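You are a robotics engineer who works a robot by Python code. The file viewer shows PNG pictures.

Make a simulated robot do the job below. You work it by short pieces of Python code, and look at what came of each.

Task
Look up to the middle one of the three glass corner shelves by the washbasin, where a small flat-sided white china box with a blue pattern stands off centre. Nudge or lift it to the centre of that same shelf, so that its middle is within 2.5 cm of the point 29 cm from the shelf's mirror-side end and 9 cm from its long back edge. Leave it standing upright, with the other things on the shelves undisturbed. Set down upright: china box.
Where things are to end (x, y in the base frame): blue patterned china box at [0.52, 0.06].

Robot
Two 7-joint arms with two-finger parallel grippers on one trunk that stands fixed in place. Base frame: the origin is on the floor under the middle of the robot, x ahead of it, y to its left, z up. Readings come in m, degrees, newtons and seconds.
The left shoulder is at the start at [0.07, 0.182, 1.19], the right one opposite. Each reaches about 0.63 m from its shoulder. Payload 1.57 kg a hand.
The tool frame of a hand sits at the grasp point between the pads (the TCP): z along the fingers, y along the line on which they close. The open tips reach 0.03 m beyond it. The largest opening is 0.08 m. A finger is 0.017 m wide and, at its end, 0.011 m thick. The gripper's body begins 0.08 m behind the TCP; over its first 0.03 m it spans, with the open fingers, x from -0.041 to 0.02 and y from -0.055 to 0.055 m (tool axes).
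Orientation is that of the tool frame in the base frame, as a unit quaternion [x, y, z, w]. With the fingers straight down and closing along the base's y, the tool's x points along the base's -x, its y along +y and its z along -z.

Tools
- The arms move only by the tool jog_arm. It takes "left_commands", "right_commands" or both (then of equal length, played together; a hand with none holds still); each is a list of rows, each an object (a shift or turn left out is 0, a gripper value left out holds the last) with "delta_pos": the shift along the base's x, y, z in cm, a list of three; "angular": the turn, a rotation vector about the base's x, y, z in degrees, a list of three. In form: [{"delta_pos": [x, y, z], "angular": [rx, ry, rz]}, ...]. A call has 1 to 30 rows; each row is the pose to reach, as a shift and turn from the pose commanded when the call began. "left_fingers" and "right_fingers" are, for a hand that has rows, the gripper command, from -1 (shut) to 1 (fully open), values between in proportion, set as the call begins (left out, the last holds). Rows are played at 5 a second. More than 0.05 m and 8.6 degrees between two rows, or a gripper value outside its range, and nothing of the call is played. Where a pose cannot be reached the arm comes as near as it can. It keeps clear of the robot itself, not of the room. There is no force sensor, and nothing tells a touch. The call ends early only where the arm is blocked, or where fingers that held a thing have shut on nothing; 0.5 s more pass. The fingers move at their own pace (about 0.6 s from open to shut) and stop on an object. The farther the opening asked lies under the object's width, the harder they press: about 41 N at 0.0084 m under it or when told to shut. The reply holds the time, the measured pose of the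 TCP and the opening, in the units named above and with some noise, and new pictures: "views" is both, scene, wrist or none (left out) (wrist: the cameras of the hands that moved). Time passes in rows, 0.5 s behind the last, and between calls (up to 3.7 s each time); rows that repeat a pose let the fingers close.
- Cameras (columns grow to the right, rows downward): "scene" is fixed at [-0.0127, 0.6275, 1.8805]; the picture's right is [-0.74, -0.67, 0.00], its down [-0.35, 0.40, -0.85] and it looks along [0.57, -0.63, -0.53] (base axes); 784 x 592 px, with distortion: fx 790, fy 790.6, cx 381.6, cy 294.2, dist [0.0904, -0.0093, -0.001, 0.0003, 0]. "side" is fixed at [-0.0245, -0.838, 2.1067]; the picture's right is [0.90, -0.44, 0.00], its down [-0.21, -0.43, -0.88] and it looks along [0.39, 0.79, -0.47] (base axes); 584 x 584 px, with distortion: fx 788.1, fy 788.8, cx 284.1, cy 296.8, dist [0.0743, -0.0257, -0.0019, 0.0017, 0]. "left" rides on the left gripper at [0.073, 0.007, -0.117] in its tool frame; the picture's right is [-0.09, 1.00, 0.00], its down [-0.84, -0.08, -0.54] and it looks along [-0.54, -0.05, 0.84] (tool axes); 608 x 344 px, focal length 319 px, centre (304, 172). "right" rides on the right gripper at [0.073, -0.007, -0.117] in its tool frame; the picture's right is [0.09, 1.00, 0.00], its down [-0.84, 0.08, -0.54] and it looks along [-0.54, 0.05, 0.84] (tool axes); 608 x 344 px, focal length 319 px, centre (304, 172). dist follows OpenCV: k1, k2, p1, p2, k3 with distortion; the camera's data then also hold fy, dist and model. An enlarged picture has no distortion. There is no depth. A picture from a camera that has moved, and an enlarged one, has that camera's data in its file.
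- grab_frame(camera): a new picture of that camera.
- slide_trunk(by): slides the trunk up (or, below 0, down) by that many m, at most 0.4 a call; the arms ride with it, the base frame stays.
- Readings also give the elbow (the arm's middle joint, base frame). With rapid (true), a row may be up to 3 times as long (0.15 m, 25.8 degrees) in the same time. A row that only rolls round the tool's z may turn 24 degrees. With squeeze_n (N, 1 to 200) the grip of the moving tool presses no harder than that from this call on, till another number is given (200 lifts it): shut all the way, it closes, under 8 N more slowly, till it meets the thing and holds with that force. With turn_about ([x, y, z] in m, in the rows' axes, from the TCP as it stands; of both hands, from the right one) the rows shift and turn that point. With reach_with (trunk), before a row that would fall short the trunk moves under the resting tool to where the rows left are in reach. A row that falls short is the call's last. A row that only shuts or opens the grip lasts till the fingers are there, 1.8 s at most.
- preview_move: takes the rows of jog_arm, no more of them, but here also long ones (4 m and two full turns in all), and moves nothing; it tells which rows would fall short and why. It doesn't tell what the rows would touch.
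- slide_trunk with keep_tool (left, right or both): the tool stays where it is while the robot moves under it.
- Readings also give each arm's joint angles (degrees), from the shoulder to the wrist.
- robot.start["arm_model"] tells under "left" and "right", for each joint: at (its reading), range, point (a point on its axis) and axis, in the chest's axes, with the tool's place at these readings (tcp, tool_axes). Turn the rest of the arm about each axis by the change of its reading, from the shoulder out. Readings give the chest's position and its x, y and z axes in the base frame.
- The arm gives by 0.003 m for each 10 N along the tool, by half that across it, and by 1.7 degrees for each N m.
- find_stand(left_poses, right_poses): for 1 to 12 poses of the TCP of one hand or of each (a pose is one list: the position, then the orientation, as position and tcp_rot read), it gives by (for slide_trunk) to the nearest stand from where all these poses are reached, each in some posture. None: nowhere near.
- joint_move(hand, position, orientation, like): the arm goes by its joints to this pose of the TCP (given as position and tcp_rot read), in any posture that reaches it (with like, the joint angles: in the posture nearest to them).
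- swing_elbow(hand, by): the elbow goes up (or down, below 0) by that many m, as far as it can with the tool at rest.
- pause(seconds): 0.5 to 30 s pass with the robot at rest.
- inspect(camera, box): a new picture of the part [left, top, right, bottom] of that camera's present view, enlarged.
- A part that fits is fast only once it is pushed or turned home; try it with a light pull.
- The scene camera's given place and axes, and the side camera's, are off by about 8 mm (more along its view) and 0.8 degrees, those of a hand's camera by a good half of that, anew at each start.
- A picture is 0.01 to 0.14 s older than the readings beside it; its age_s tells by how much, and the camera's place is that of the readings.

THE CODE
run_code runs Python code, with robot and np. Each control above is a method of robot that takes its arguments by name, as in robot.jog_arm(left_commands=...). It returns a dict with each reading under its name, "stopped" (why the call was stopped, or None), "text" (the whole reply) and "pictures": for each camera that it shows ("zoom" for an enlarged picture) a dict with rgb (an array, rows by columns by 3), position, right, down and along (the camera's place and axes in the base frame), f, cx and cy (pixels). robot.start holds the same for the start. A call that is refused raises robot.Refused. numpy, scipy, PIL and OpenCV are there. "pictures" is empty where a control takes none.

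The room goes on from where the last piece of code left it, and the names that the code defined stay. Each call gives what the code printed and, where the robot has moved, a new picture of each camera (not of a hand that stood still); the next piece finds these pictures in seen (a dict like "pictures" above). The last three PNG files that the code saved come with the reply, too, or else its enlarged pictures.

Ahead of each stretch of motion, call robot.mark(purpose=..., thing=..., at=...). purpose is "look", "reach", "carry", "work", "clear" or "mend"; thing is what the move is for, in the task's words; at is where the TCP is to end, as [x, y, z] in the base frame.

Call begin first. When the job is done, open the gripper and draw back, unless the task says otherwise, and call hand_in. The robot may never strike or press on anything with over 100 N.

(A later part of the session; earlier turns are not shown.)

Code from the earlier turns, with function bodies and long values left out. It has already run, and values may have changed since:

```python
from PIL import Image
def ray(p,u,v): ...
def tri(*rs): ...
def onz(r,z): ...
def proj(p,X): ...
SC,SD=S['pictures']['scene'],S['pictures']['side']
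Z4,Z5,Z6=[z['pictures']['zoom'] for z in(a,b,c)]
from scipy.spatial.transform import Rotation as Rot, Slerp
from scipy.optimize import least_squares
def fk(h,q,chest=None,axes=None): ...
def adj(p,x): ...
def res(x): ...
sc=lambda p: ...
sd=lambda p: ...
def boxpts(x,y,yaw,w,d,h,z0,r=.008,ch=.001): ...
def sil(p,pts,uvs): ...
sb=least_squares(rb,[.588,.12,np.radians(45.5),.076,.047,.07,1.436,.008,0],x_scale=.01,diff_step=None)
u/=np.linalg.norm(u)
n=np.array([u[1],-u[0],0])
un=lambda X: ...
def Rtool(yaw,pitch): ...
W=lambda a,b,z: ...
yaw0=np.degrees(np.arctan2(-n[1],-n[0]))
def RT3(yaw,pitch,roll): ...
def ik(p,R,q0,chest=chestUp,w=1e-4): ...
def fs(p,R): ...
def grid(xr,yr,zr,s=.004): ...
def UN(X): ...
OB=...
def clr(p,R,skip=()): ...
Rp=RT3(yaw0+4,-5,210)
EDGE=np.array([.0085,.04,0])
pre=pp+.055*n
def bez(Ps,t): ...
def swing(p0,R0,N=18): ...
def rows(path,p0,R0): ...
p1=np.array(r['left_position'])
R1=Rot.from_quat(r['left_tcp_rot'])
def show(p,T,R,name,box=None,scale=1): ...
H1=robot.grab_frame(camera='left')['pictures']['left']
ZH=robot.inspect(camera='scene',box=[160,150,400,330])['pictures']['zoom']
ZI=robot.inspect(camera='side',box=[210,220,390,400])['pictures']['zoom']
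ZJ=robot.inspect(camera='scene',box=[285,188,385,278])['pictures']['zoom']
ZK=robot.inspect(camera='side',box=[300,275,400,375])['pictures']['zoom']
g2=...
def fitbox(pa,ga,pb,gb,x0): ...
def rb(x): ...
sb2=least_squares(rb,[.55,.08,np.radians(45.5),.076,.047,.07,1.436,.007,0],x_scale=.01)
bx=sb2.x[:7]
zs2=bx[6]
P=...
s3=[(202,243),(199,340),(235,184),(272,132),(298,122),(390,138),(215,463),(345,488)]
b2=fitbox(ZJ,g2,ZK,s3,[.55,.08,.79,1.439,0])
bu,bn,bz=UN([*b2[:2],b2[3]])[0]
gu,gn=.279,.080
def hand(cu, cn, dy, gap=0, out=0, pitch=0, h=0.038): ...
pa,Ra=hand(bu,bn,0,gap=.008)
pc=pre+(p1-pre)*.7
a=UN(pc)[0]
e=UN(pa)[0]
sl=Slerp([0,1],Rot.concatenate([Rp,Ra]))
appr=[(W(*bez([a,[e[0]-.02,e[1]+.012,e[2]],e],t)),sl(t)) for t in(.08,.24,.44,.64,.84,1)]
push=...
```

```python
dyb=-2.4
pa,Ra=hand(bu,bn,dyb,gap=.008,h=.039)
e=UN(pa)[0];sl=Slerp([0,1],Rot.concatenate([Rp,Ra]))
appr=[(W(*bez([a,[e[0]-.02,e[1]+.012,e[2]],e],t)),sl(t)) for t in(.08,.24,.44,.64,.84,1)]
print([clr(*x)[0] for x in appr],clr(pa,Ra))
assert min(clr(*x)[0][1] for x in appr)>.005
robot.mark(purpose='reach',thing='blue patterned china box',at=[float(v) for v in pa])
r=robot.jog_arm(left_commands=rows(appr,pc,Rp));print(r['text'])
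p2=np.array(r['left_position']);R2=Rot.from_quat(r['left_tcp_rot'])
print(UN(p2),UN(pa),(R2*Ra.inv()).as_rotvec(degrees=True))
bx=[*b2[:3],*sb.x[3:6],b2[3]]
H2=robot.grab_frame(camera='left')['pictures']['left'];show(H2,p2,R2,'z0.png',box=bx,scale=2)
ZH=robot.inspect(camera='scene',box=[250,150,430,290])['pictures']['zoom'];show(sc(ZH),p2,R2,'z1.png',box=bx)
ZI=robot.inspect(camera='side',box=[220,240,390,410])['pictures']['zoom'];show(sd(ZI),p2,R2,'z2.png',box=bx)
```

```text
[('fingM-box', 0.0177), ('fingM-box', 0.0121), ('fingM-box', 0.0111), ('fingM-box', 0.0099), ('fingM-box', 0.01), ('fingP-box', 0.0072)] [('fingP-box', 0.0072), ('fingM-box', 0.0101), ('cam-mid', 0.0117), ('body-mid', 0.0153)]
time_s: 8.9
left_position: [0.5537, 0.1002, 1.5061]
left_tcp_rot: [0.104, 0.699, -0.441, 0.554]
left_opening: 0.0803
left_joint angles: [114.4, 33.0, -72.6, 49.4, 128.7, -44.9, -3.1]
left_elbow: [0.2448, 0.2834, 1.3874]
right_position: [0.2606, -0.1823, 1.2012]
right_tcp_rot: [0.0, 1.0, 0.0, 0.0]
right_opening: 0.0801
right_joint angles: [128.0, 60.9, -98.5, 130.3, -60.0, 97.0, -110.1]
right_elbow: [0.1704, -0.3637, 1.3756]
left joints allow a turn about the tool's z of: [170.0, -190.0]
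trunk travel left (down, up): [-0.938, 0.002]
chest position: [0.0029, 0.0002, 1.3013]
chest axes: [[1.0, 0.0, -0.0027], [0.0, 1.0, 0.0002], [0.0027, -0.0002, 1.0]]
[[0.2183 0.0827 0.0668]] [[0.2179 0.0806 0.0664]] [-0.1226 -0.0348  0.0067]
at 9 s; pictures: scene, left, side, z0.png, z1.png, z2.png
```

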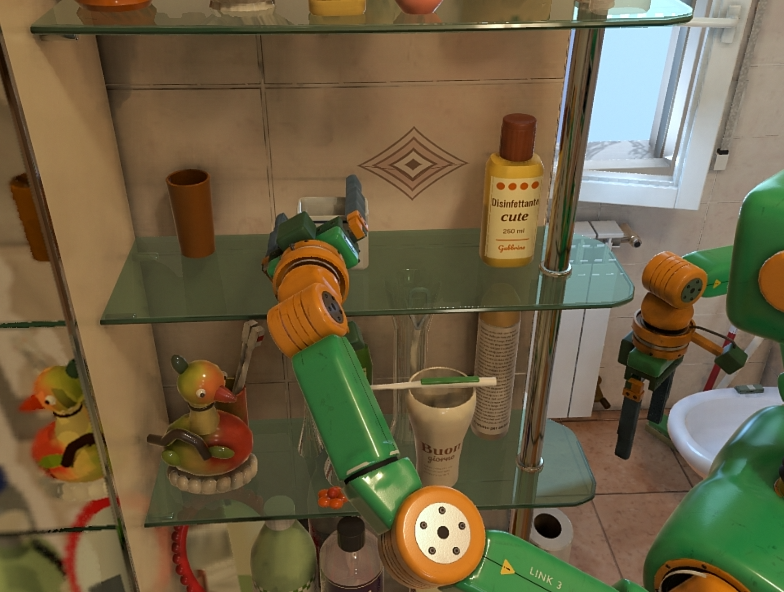

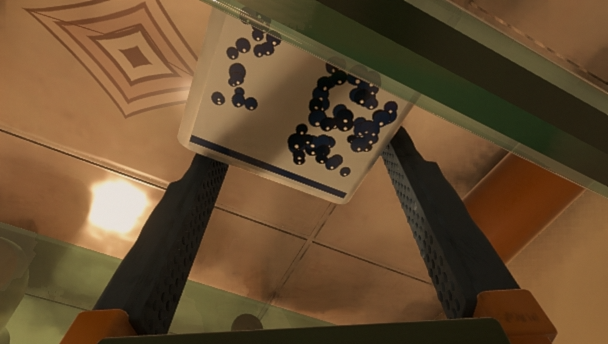

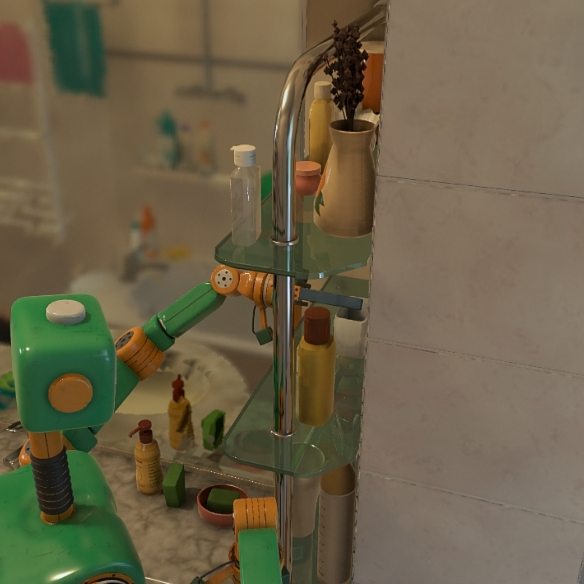

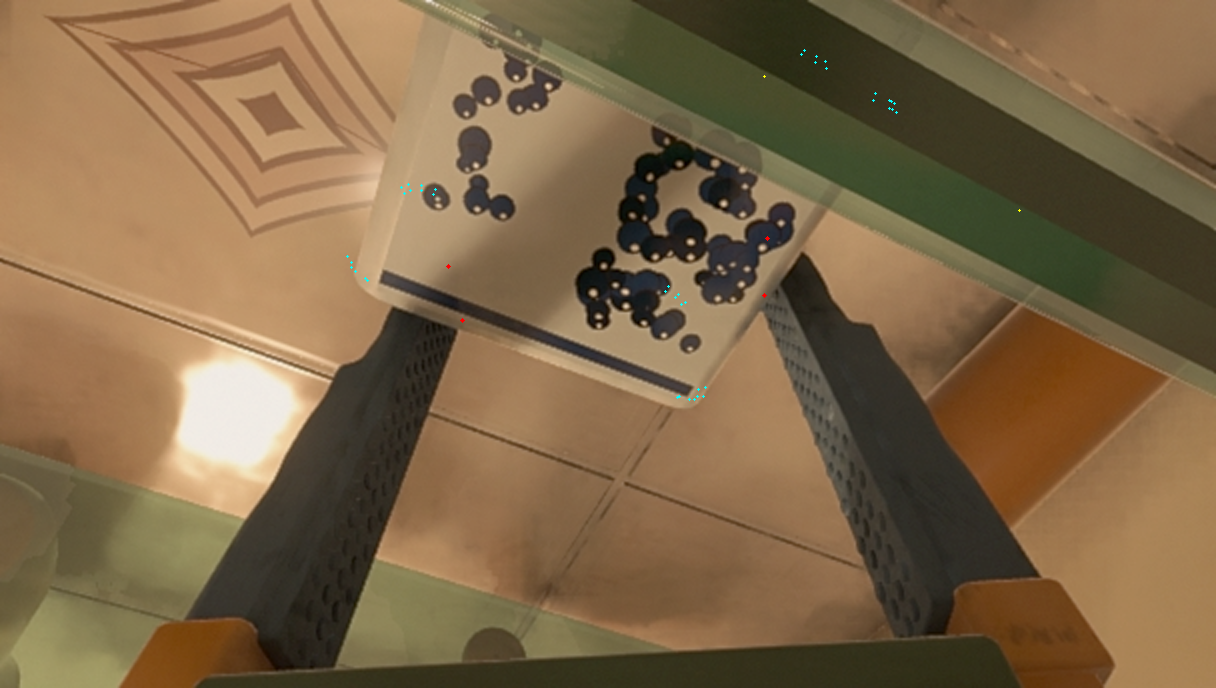

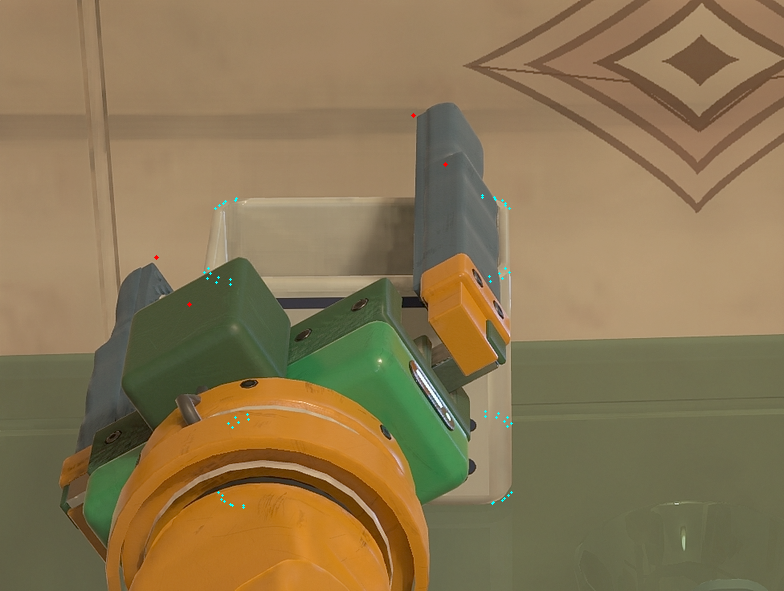

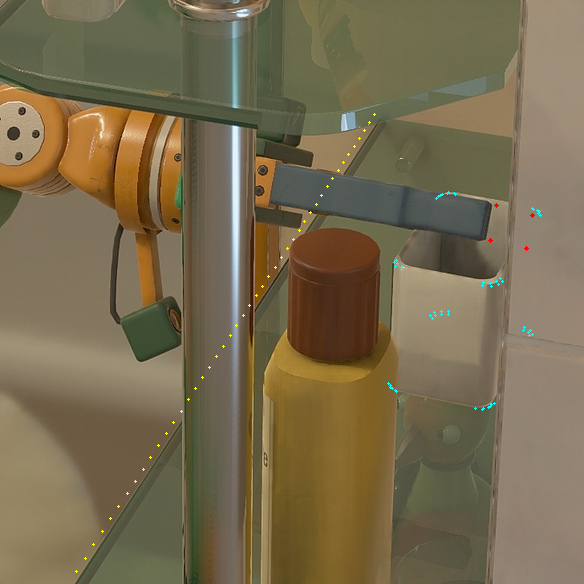

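```python
gu,gn=.279,.082
push=[hand(bu-.008+(gu-bu+.008)*t,bn+(gn-bn)*max(0,(-.008+(gu-bu+.008)*t))/(gu-bu),dyb,h=.039) for t in(.06,.14,.23,.34,.46,.58,.70,.81,.90,.96,1)]
pc=(pa+p2)/2
robot.mark(purpose='work',thing='blue patterned china box',at=[float(v) for v in push[-1][0]])
r=robot.jog_arm(left_commands=rows(push,pc,Ra));print(r['text'])
p3=np.array(r['left_position']);R3=Rot.from_quat(r['left_tcp_rot'])
print(UN(p3),UN(push[-1][0]))
bx=[*W(gu,gn,0)[:2],b2[2],*sb.x[3:6],b2[3]];print(bx)
H3=robot.grab_frame(camera='left')['pictures']['left'];show(H3,p3,R3,'z0.png',box=bx,scale=2)
ZH=robot.inspect(camera='scene',box=[280,150,460,290])['pictures']['zoom'];show(sc(ZH),p3,R3,'z1.png',box=bx)
ZI=robot.inspect(camera='side',box=[220,250,390,420])['pictures']['zoom'];show(sd(ZI),p3,R3,'z2.png',box=bx)
```

```text
time_s: 11.5
left_position: [0.5085, 0.0704, 1.5052]
left_tcp_rot: [0.104, 0.699, -0.439, 0.555]
left_opening: 0.0803
left_joint angles: [122.2, 42.8, -85.0, 76.0, 122.7, -31.7, 17.8]
left_elbow: [0.2173, 0.3131, 1.3949]
right_position: [0.2607, -0.182, 1.2012]
right_tcp_rot: [0.0, 1.0, 0.0, 0.0]
right_opening: 0.0801
right_joint angles: [128.1, 60.9, -98.5, 130.2, -59.9, 97.1, -110.1]
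right_elbow: [0.1742, -0.3623, 1.3762]
left joints allow a turn about the tool's z of: [190.0, -180.0]
trunk travel left (down, up): [-0.938, 0.002]
chest position: [0.003, -0.0004, 1.3008]
chest axes: [[1.0, 0.0, -0.0027], [0.0, 1.0, 0.0], [0.0027, 0.0, 1.0]]
[[0.2712 0.0939 0.0659]] [[0.2699 0.0936 0.0664]]
[np.float64(0.5115232820738758), np.float64(0.05647879272155646), np.float64(0.7496838302705947), np.float64(0.07783069722313389), np.float64(0.05041094739740684), np.float64(0.06660982288230437), np.float64(1.4396512611470171)]
at 12 s; pictures: scene, left, side, z0.png, z1.png, z2.png
```

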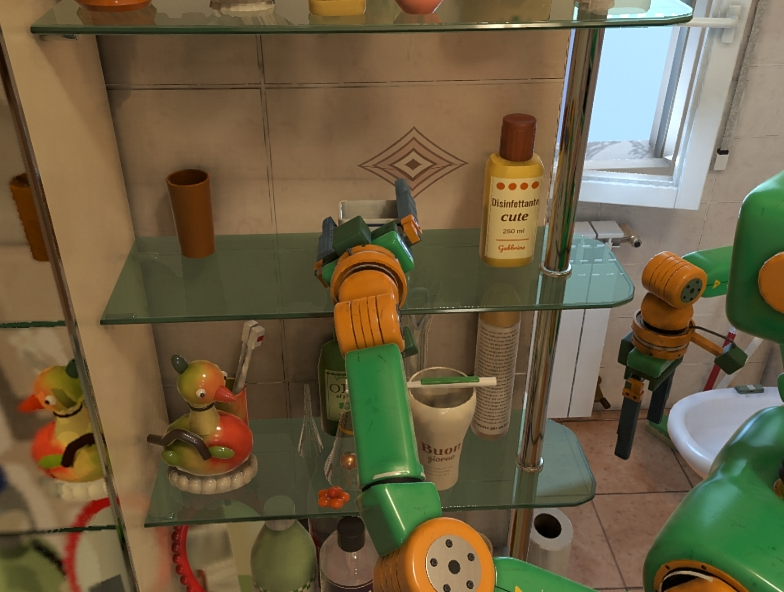

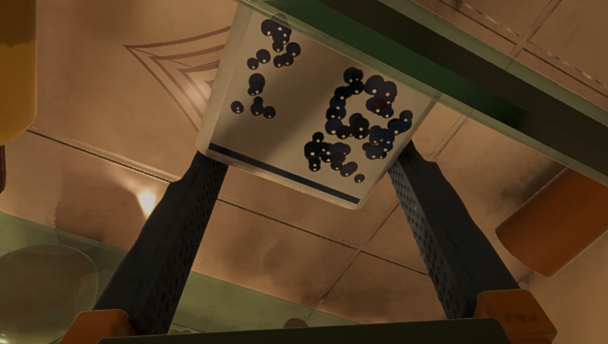

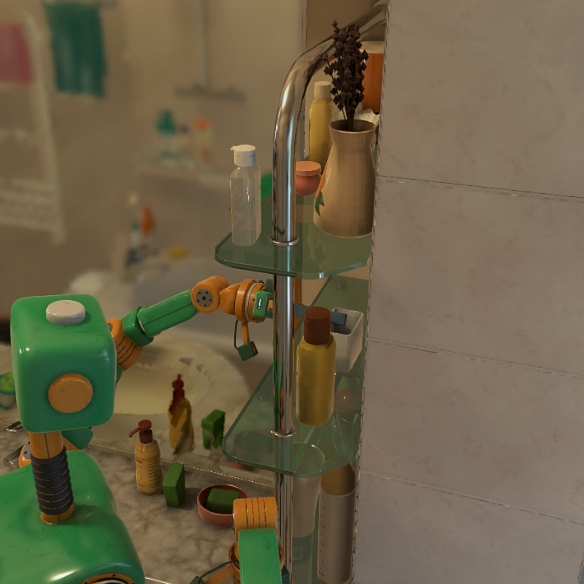

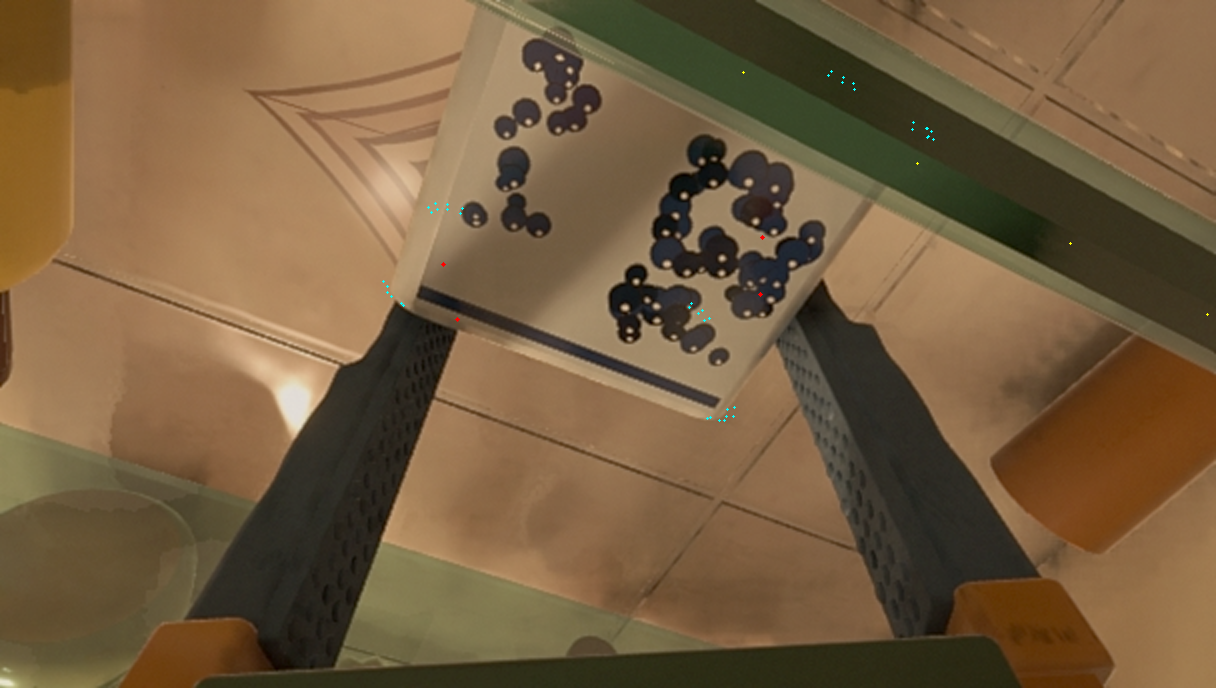

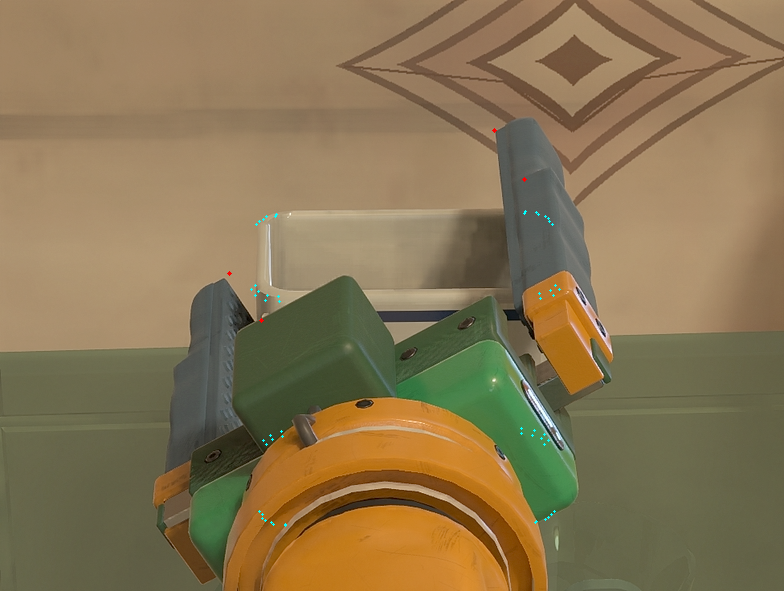

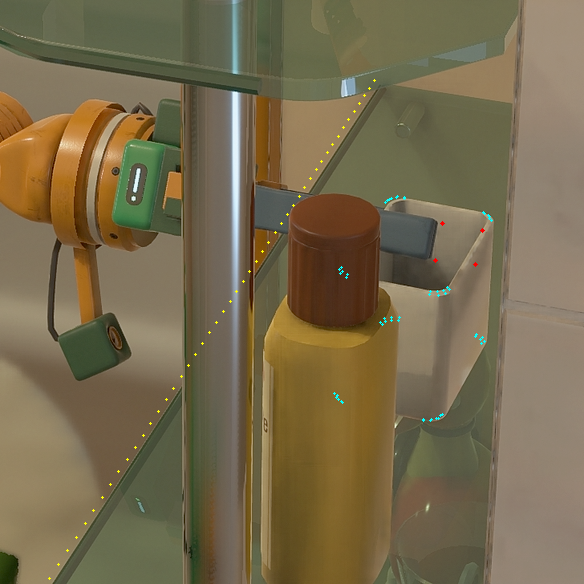

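```python
pe=push[-1][0];a=UN(pe)[0]
back=[(W(*bez([a,a+[-.025,.005,.004],a+[-.04,.07,.01],a+[-.06,.145,.01]],t)),Ra) for t in(.07,.18,.32,.48,.65,.8,.93,1)]
OB['box']=((gu-.039,gu+.039),(gn-.025,gn+.025),(0,.068))
print([clr(*x)[0] for x in back])
pv=robot.preview_move(left_commands=rows(back,pe,Ra))['text'];print(pv)
assert 'every row' in pv
robot.mark(purpose='clear',thing='blue patterned china box',at=[float(v) for v in back[-1][0]])
r=robot.jog_arm(left_commands=rows(back,pe,Ra));print(r['text'])
ZL=robot.inspect(camera='scene',box=[325,192,425,282])['pictures']['zoom'];Image.fromarray(ZL['rgb']).save('z0.png')
ZM=robot.inspect(camera='side',box=[290,290,390,390])['pictures']['zoom'];Image.fromarray(ZM['rgb']).save('z1.png')
now=robot.grab_frame(camera='scene')['pictures']['scene']
d=np.abs(now['rgb'].astype(int)-SC['rgb'].astype(int)).max(2)
Image.fromarray(np.clip(d*4,0,255).astype(np.uint8)).save('z2.png')
```

```text
[('fingP-box', 0.0043), ('fingP-box', 0.0118), ('fingM-box', 0.0151), ('fingM-box', 0.0173), ('fingM-box', 0.0359), ('fingP-mid', 0.0404), ('fingP-mid', 0.0449), ('fingP-mid', 0.0512)]
every row is in reach
time_s: 14.3
left_position: [0.4487, 0.2141, 1.5146]
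left_tcp_rot: [0.103, 0.699, -0.44, 0.554]
left_opening: 0.0803
left_joint angles: [123.1, 64.2, -74.9, 72.4, 136.4, -56.5, 1.0]
left_elbow: [0.1653, 0.3701, 1.3665]
right_position: [0.2605, -0.1814, 1.2014]
right_tcp_rot: [0.0, 1.0, 0.0, 0.0]
right_opening: 0.0801
right_joint angles: [128.0, 60.8, -98.5, 130.0, -59.9, 97.2, -110.3]
right_elbow: [0.1742, -0.3623, 1.3762]
left joints allow a turn about the tool's z of: [180.0, -180.0]
trunk travel left (down, up): [-0.938, 0.002]
chest position: [0.0038, 0.0009, 1.3002]
chest axes: [[1.0, 0.0, -0.002], [0.0, 1.0, -0.0005], [0.002, 0.0005, 1.0]]
at 14 s; pictures: scene, left, side, z0.png, z1.png, z2.png
```

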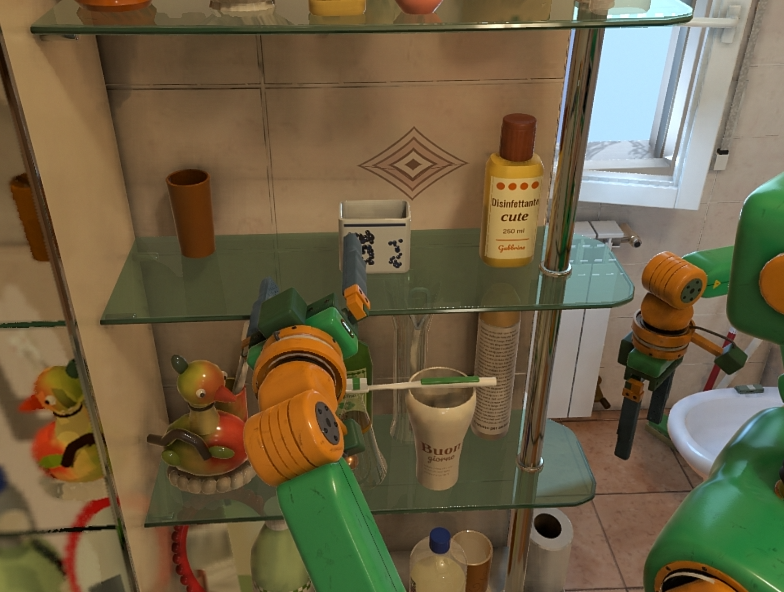

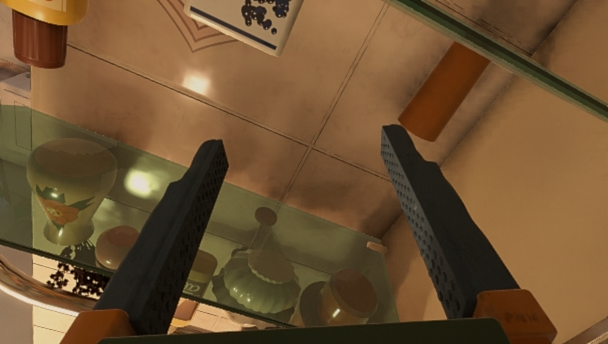

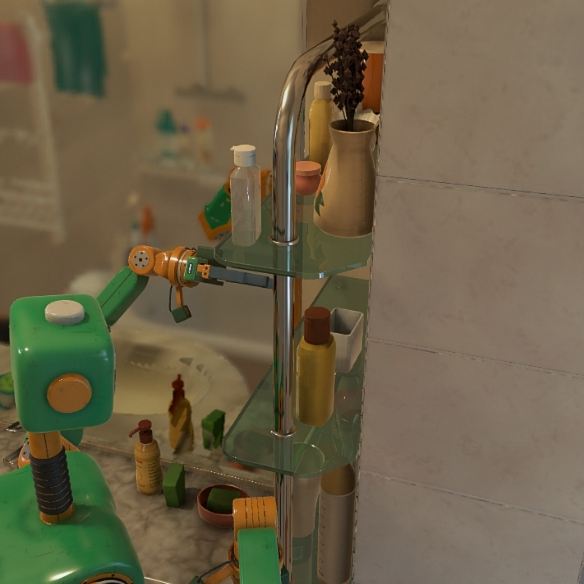

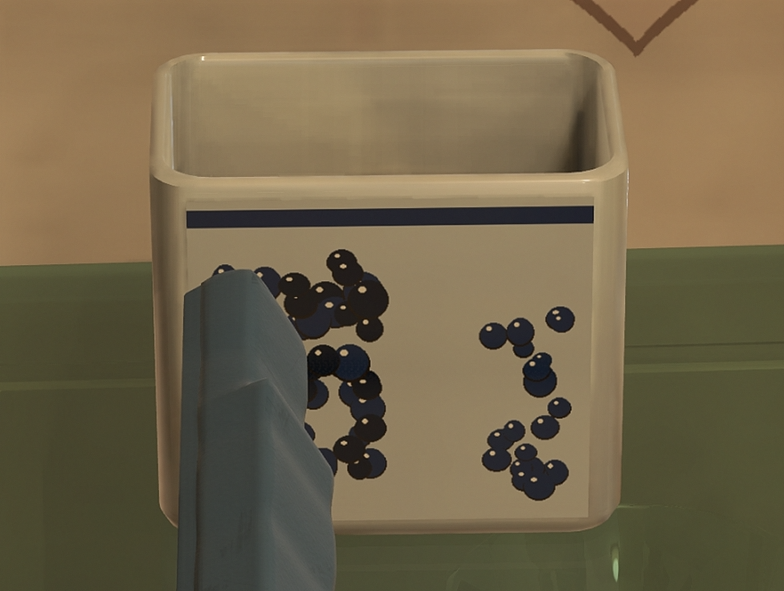

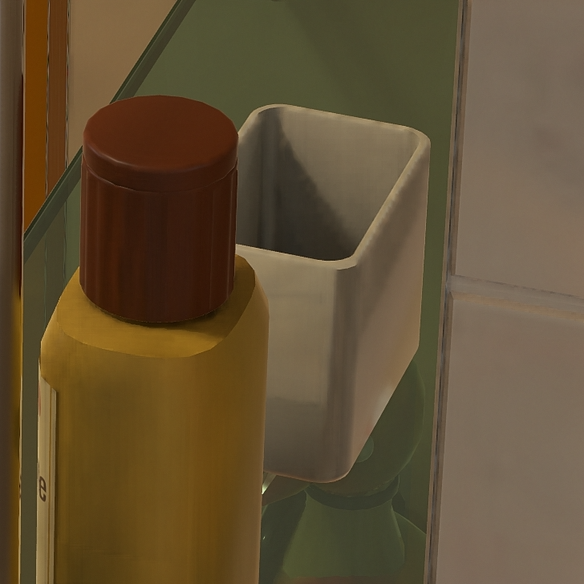

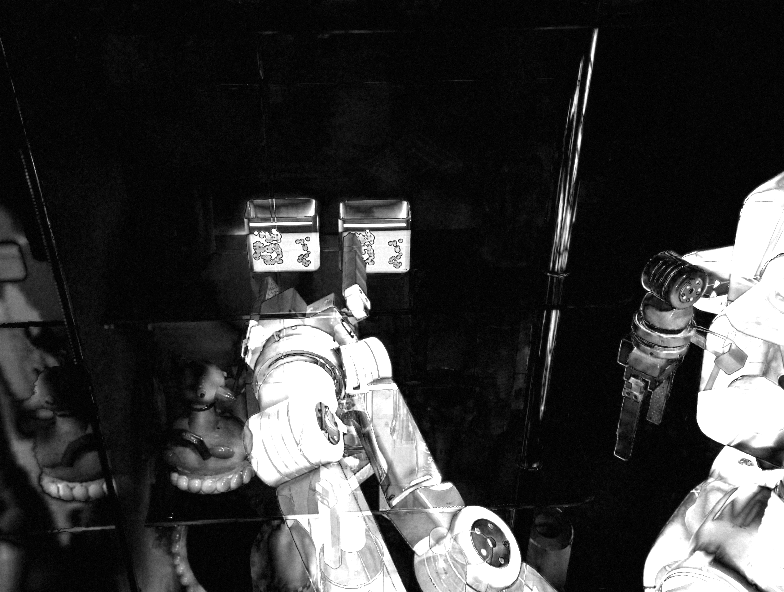

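```python
g4=[(200,53),(390,51),(575,49),(616,75),(628,170),(624,350),(619,498),(580,531),(400,533),(159,500),(154,330),(149,175),(156,75)]
s4=[(275,104),(340,114),(410,127),(431,143),(424,260),(418,348),(385,410),(325,483),(270,473),(243,124)]
b4=fitbox(ZL,g4,ZM,s4,[.511,.056,.75,1.439,0])
c=UN([*b4[:2],b4[3]])[0]
print('to given point',np.linalg.norm(b4[:2]-[.52,.06]),'to shelf point',np.linalg.norm(c[:2]-[.29,.09]))
```

```text
[0.5118 0.0542 0.7492 1.4397 0.0003] 42.927427435912435 [-0.9 -0.6 -0.2 -0.7  0.6  0.6 -1.2 -1.  -1.   0.6  0.2  0.3 -1.8 -0.9
  0.3  0.7 -0.5 -0.2 -0.4  0.2 -0.4  0.2 -0.3  0.1] [[0.2805 0.0802 0.0004]]
to given point 0.010067802793173557 to shelf point 0.013684739743935847
at 14 s; pictures: none, as the robot has not moved
```

Request:
hand_in()

```text
Handed in.
```

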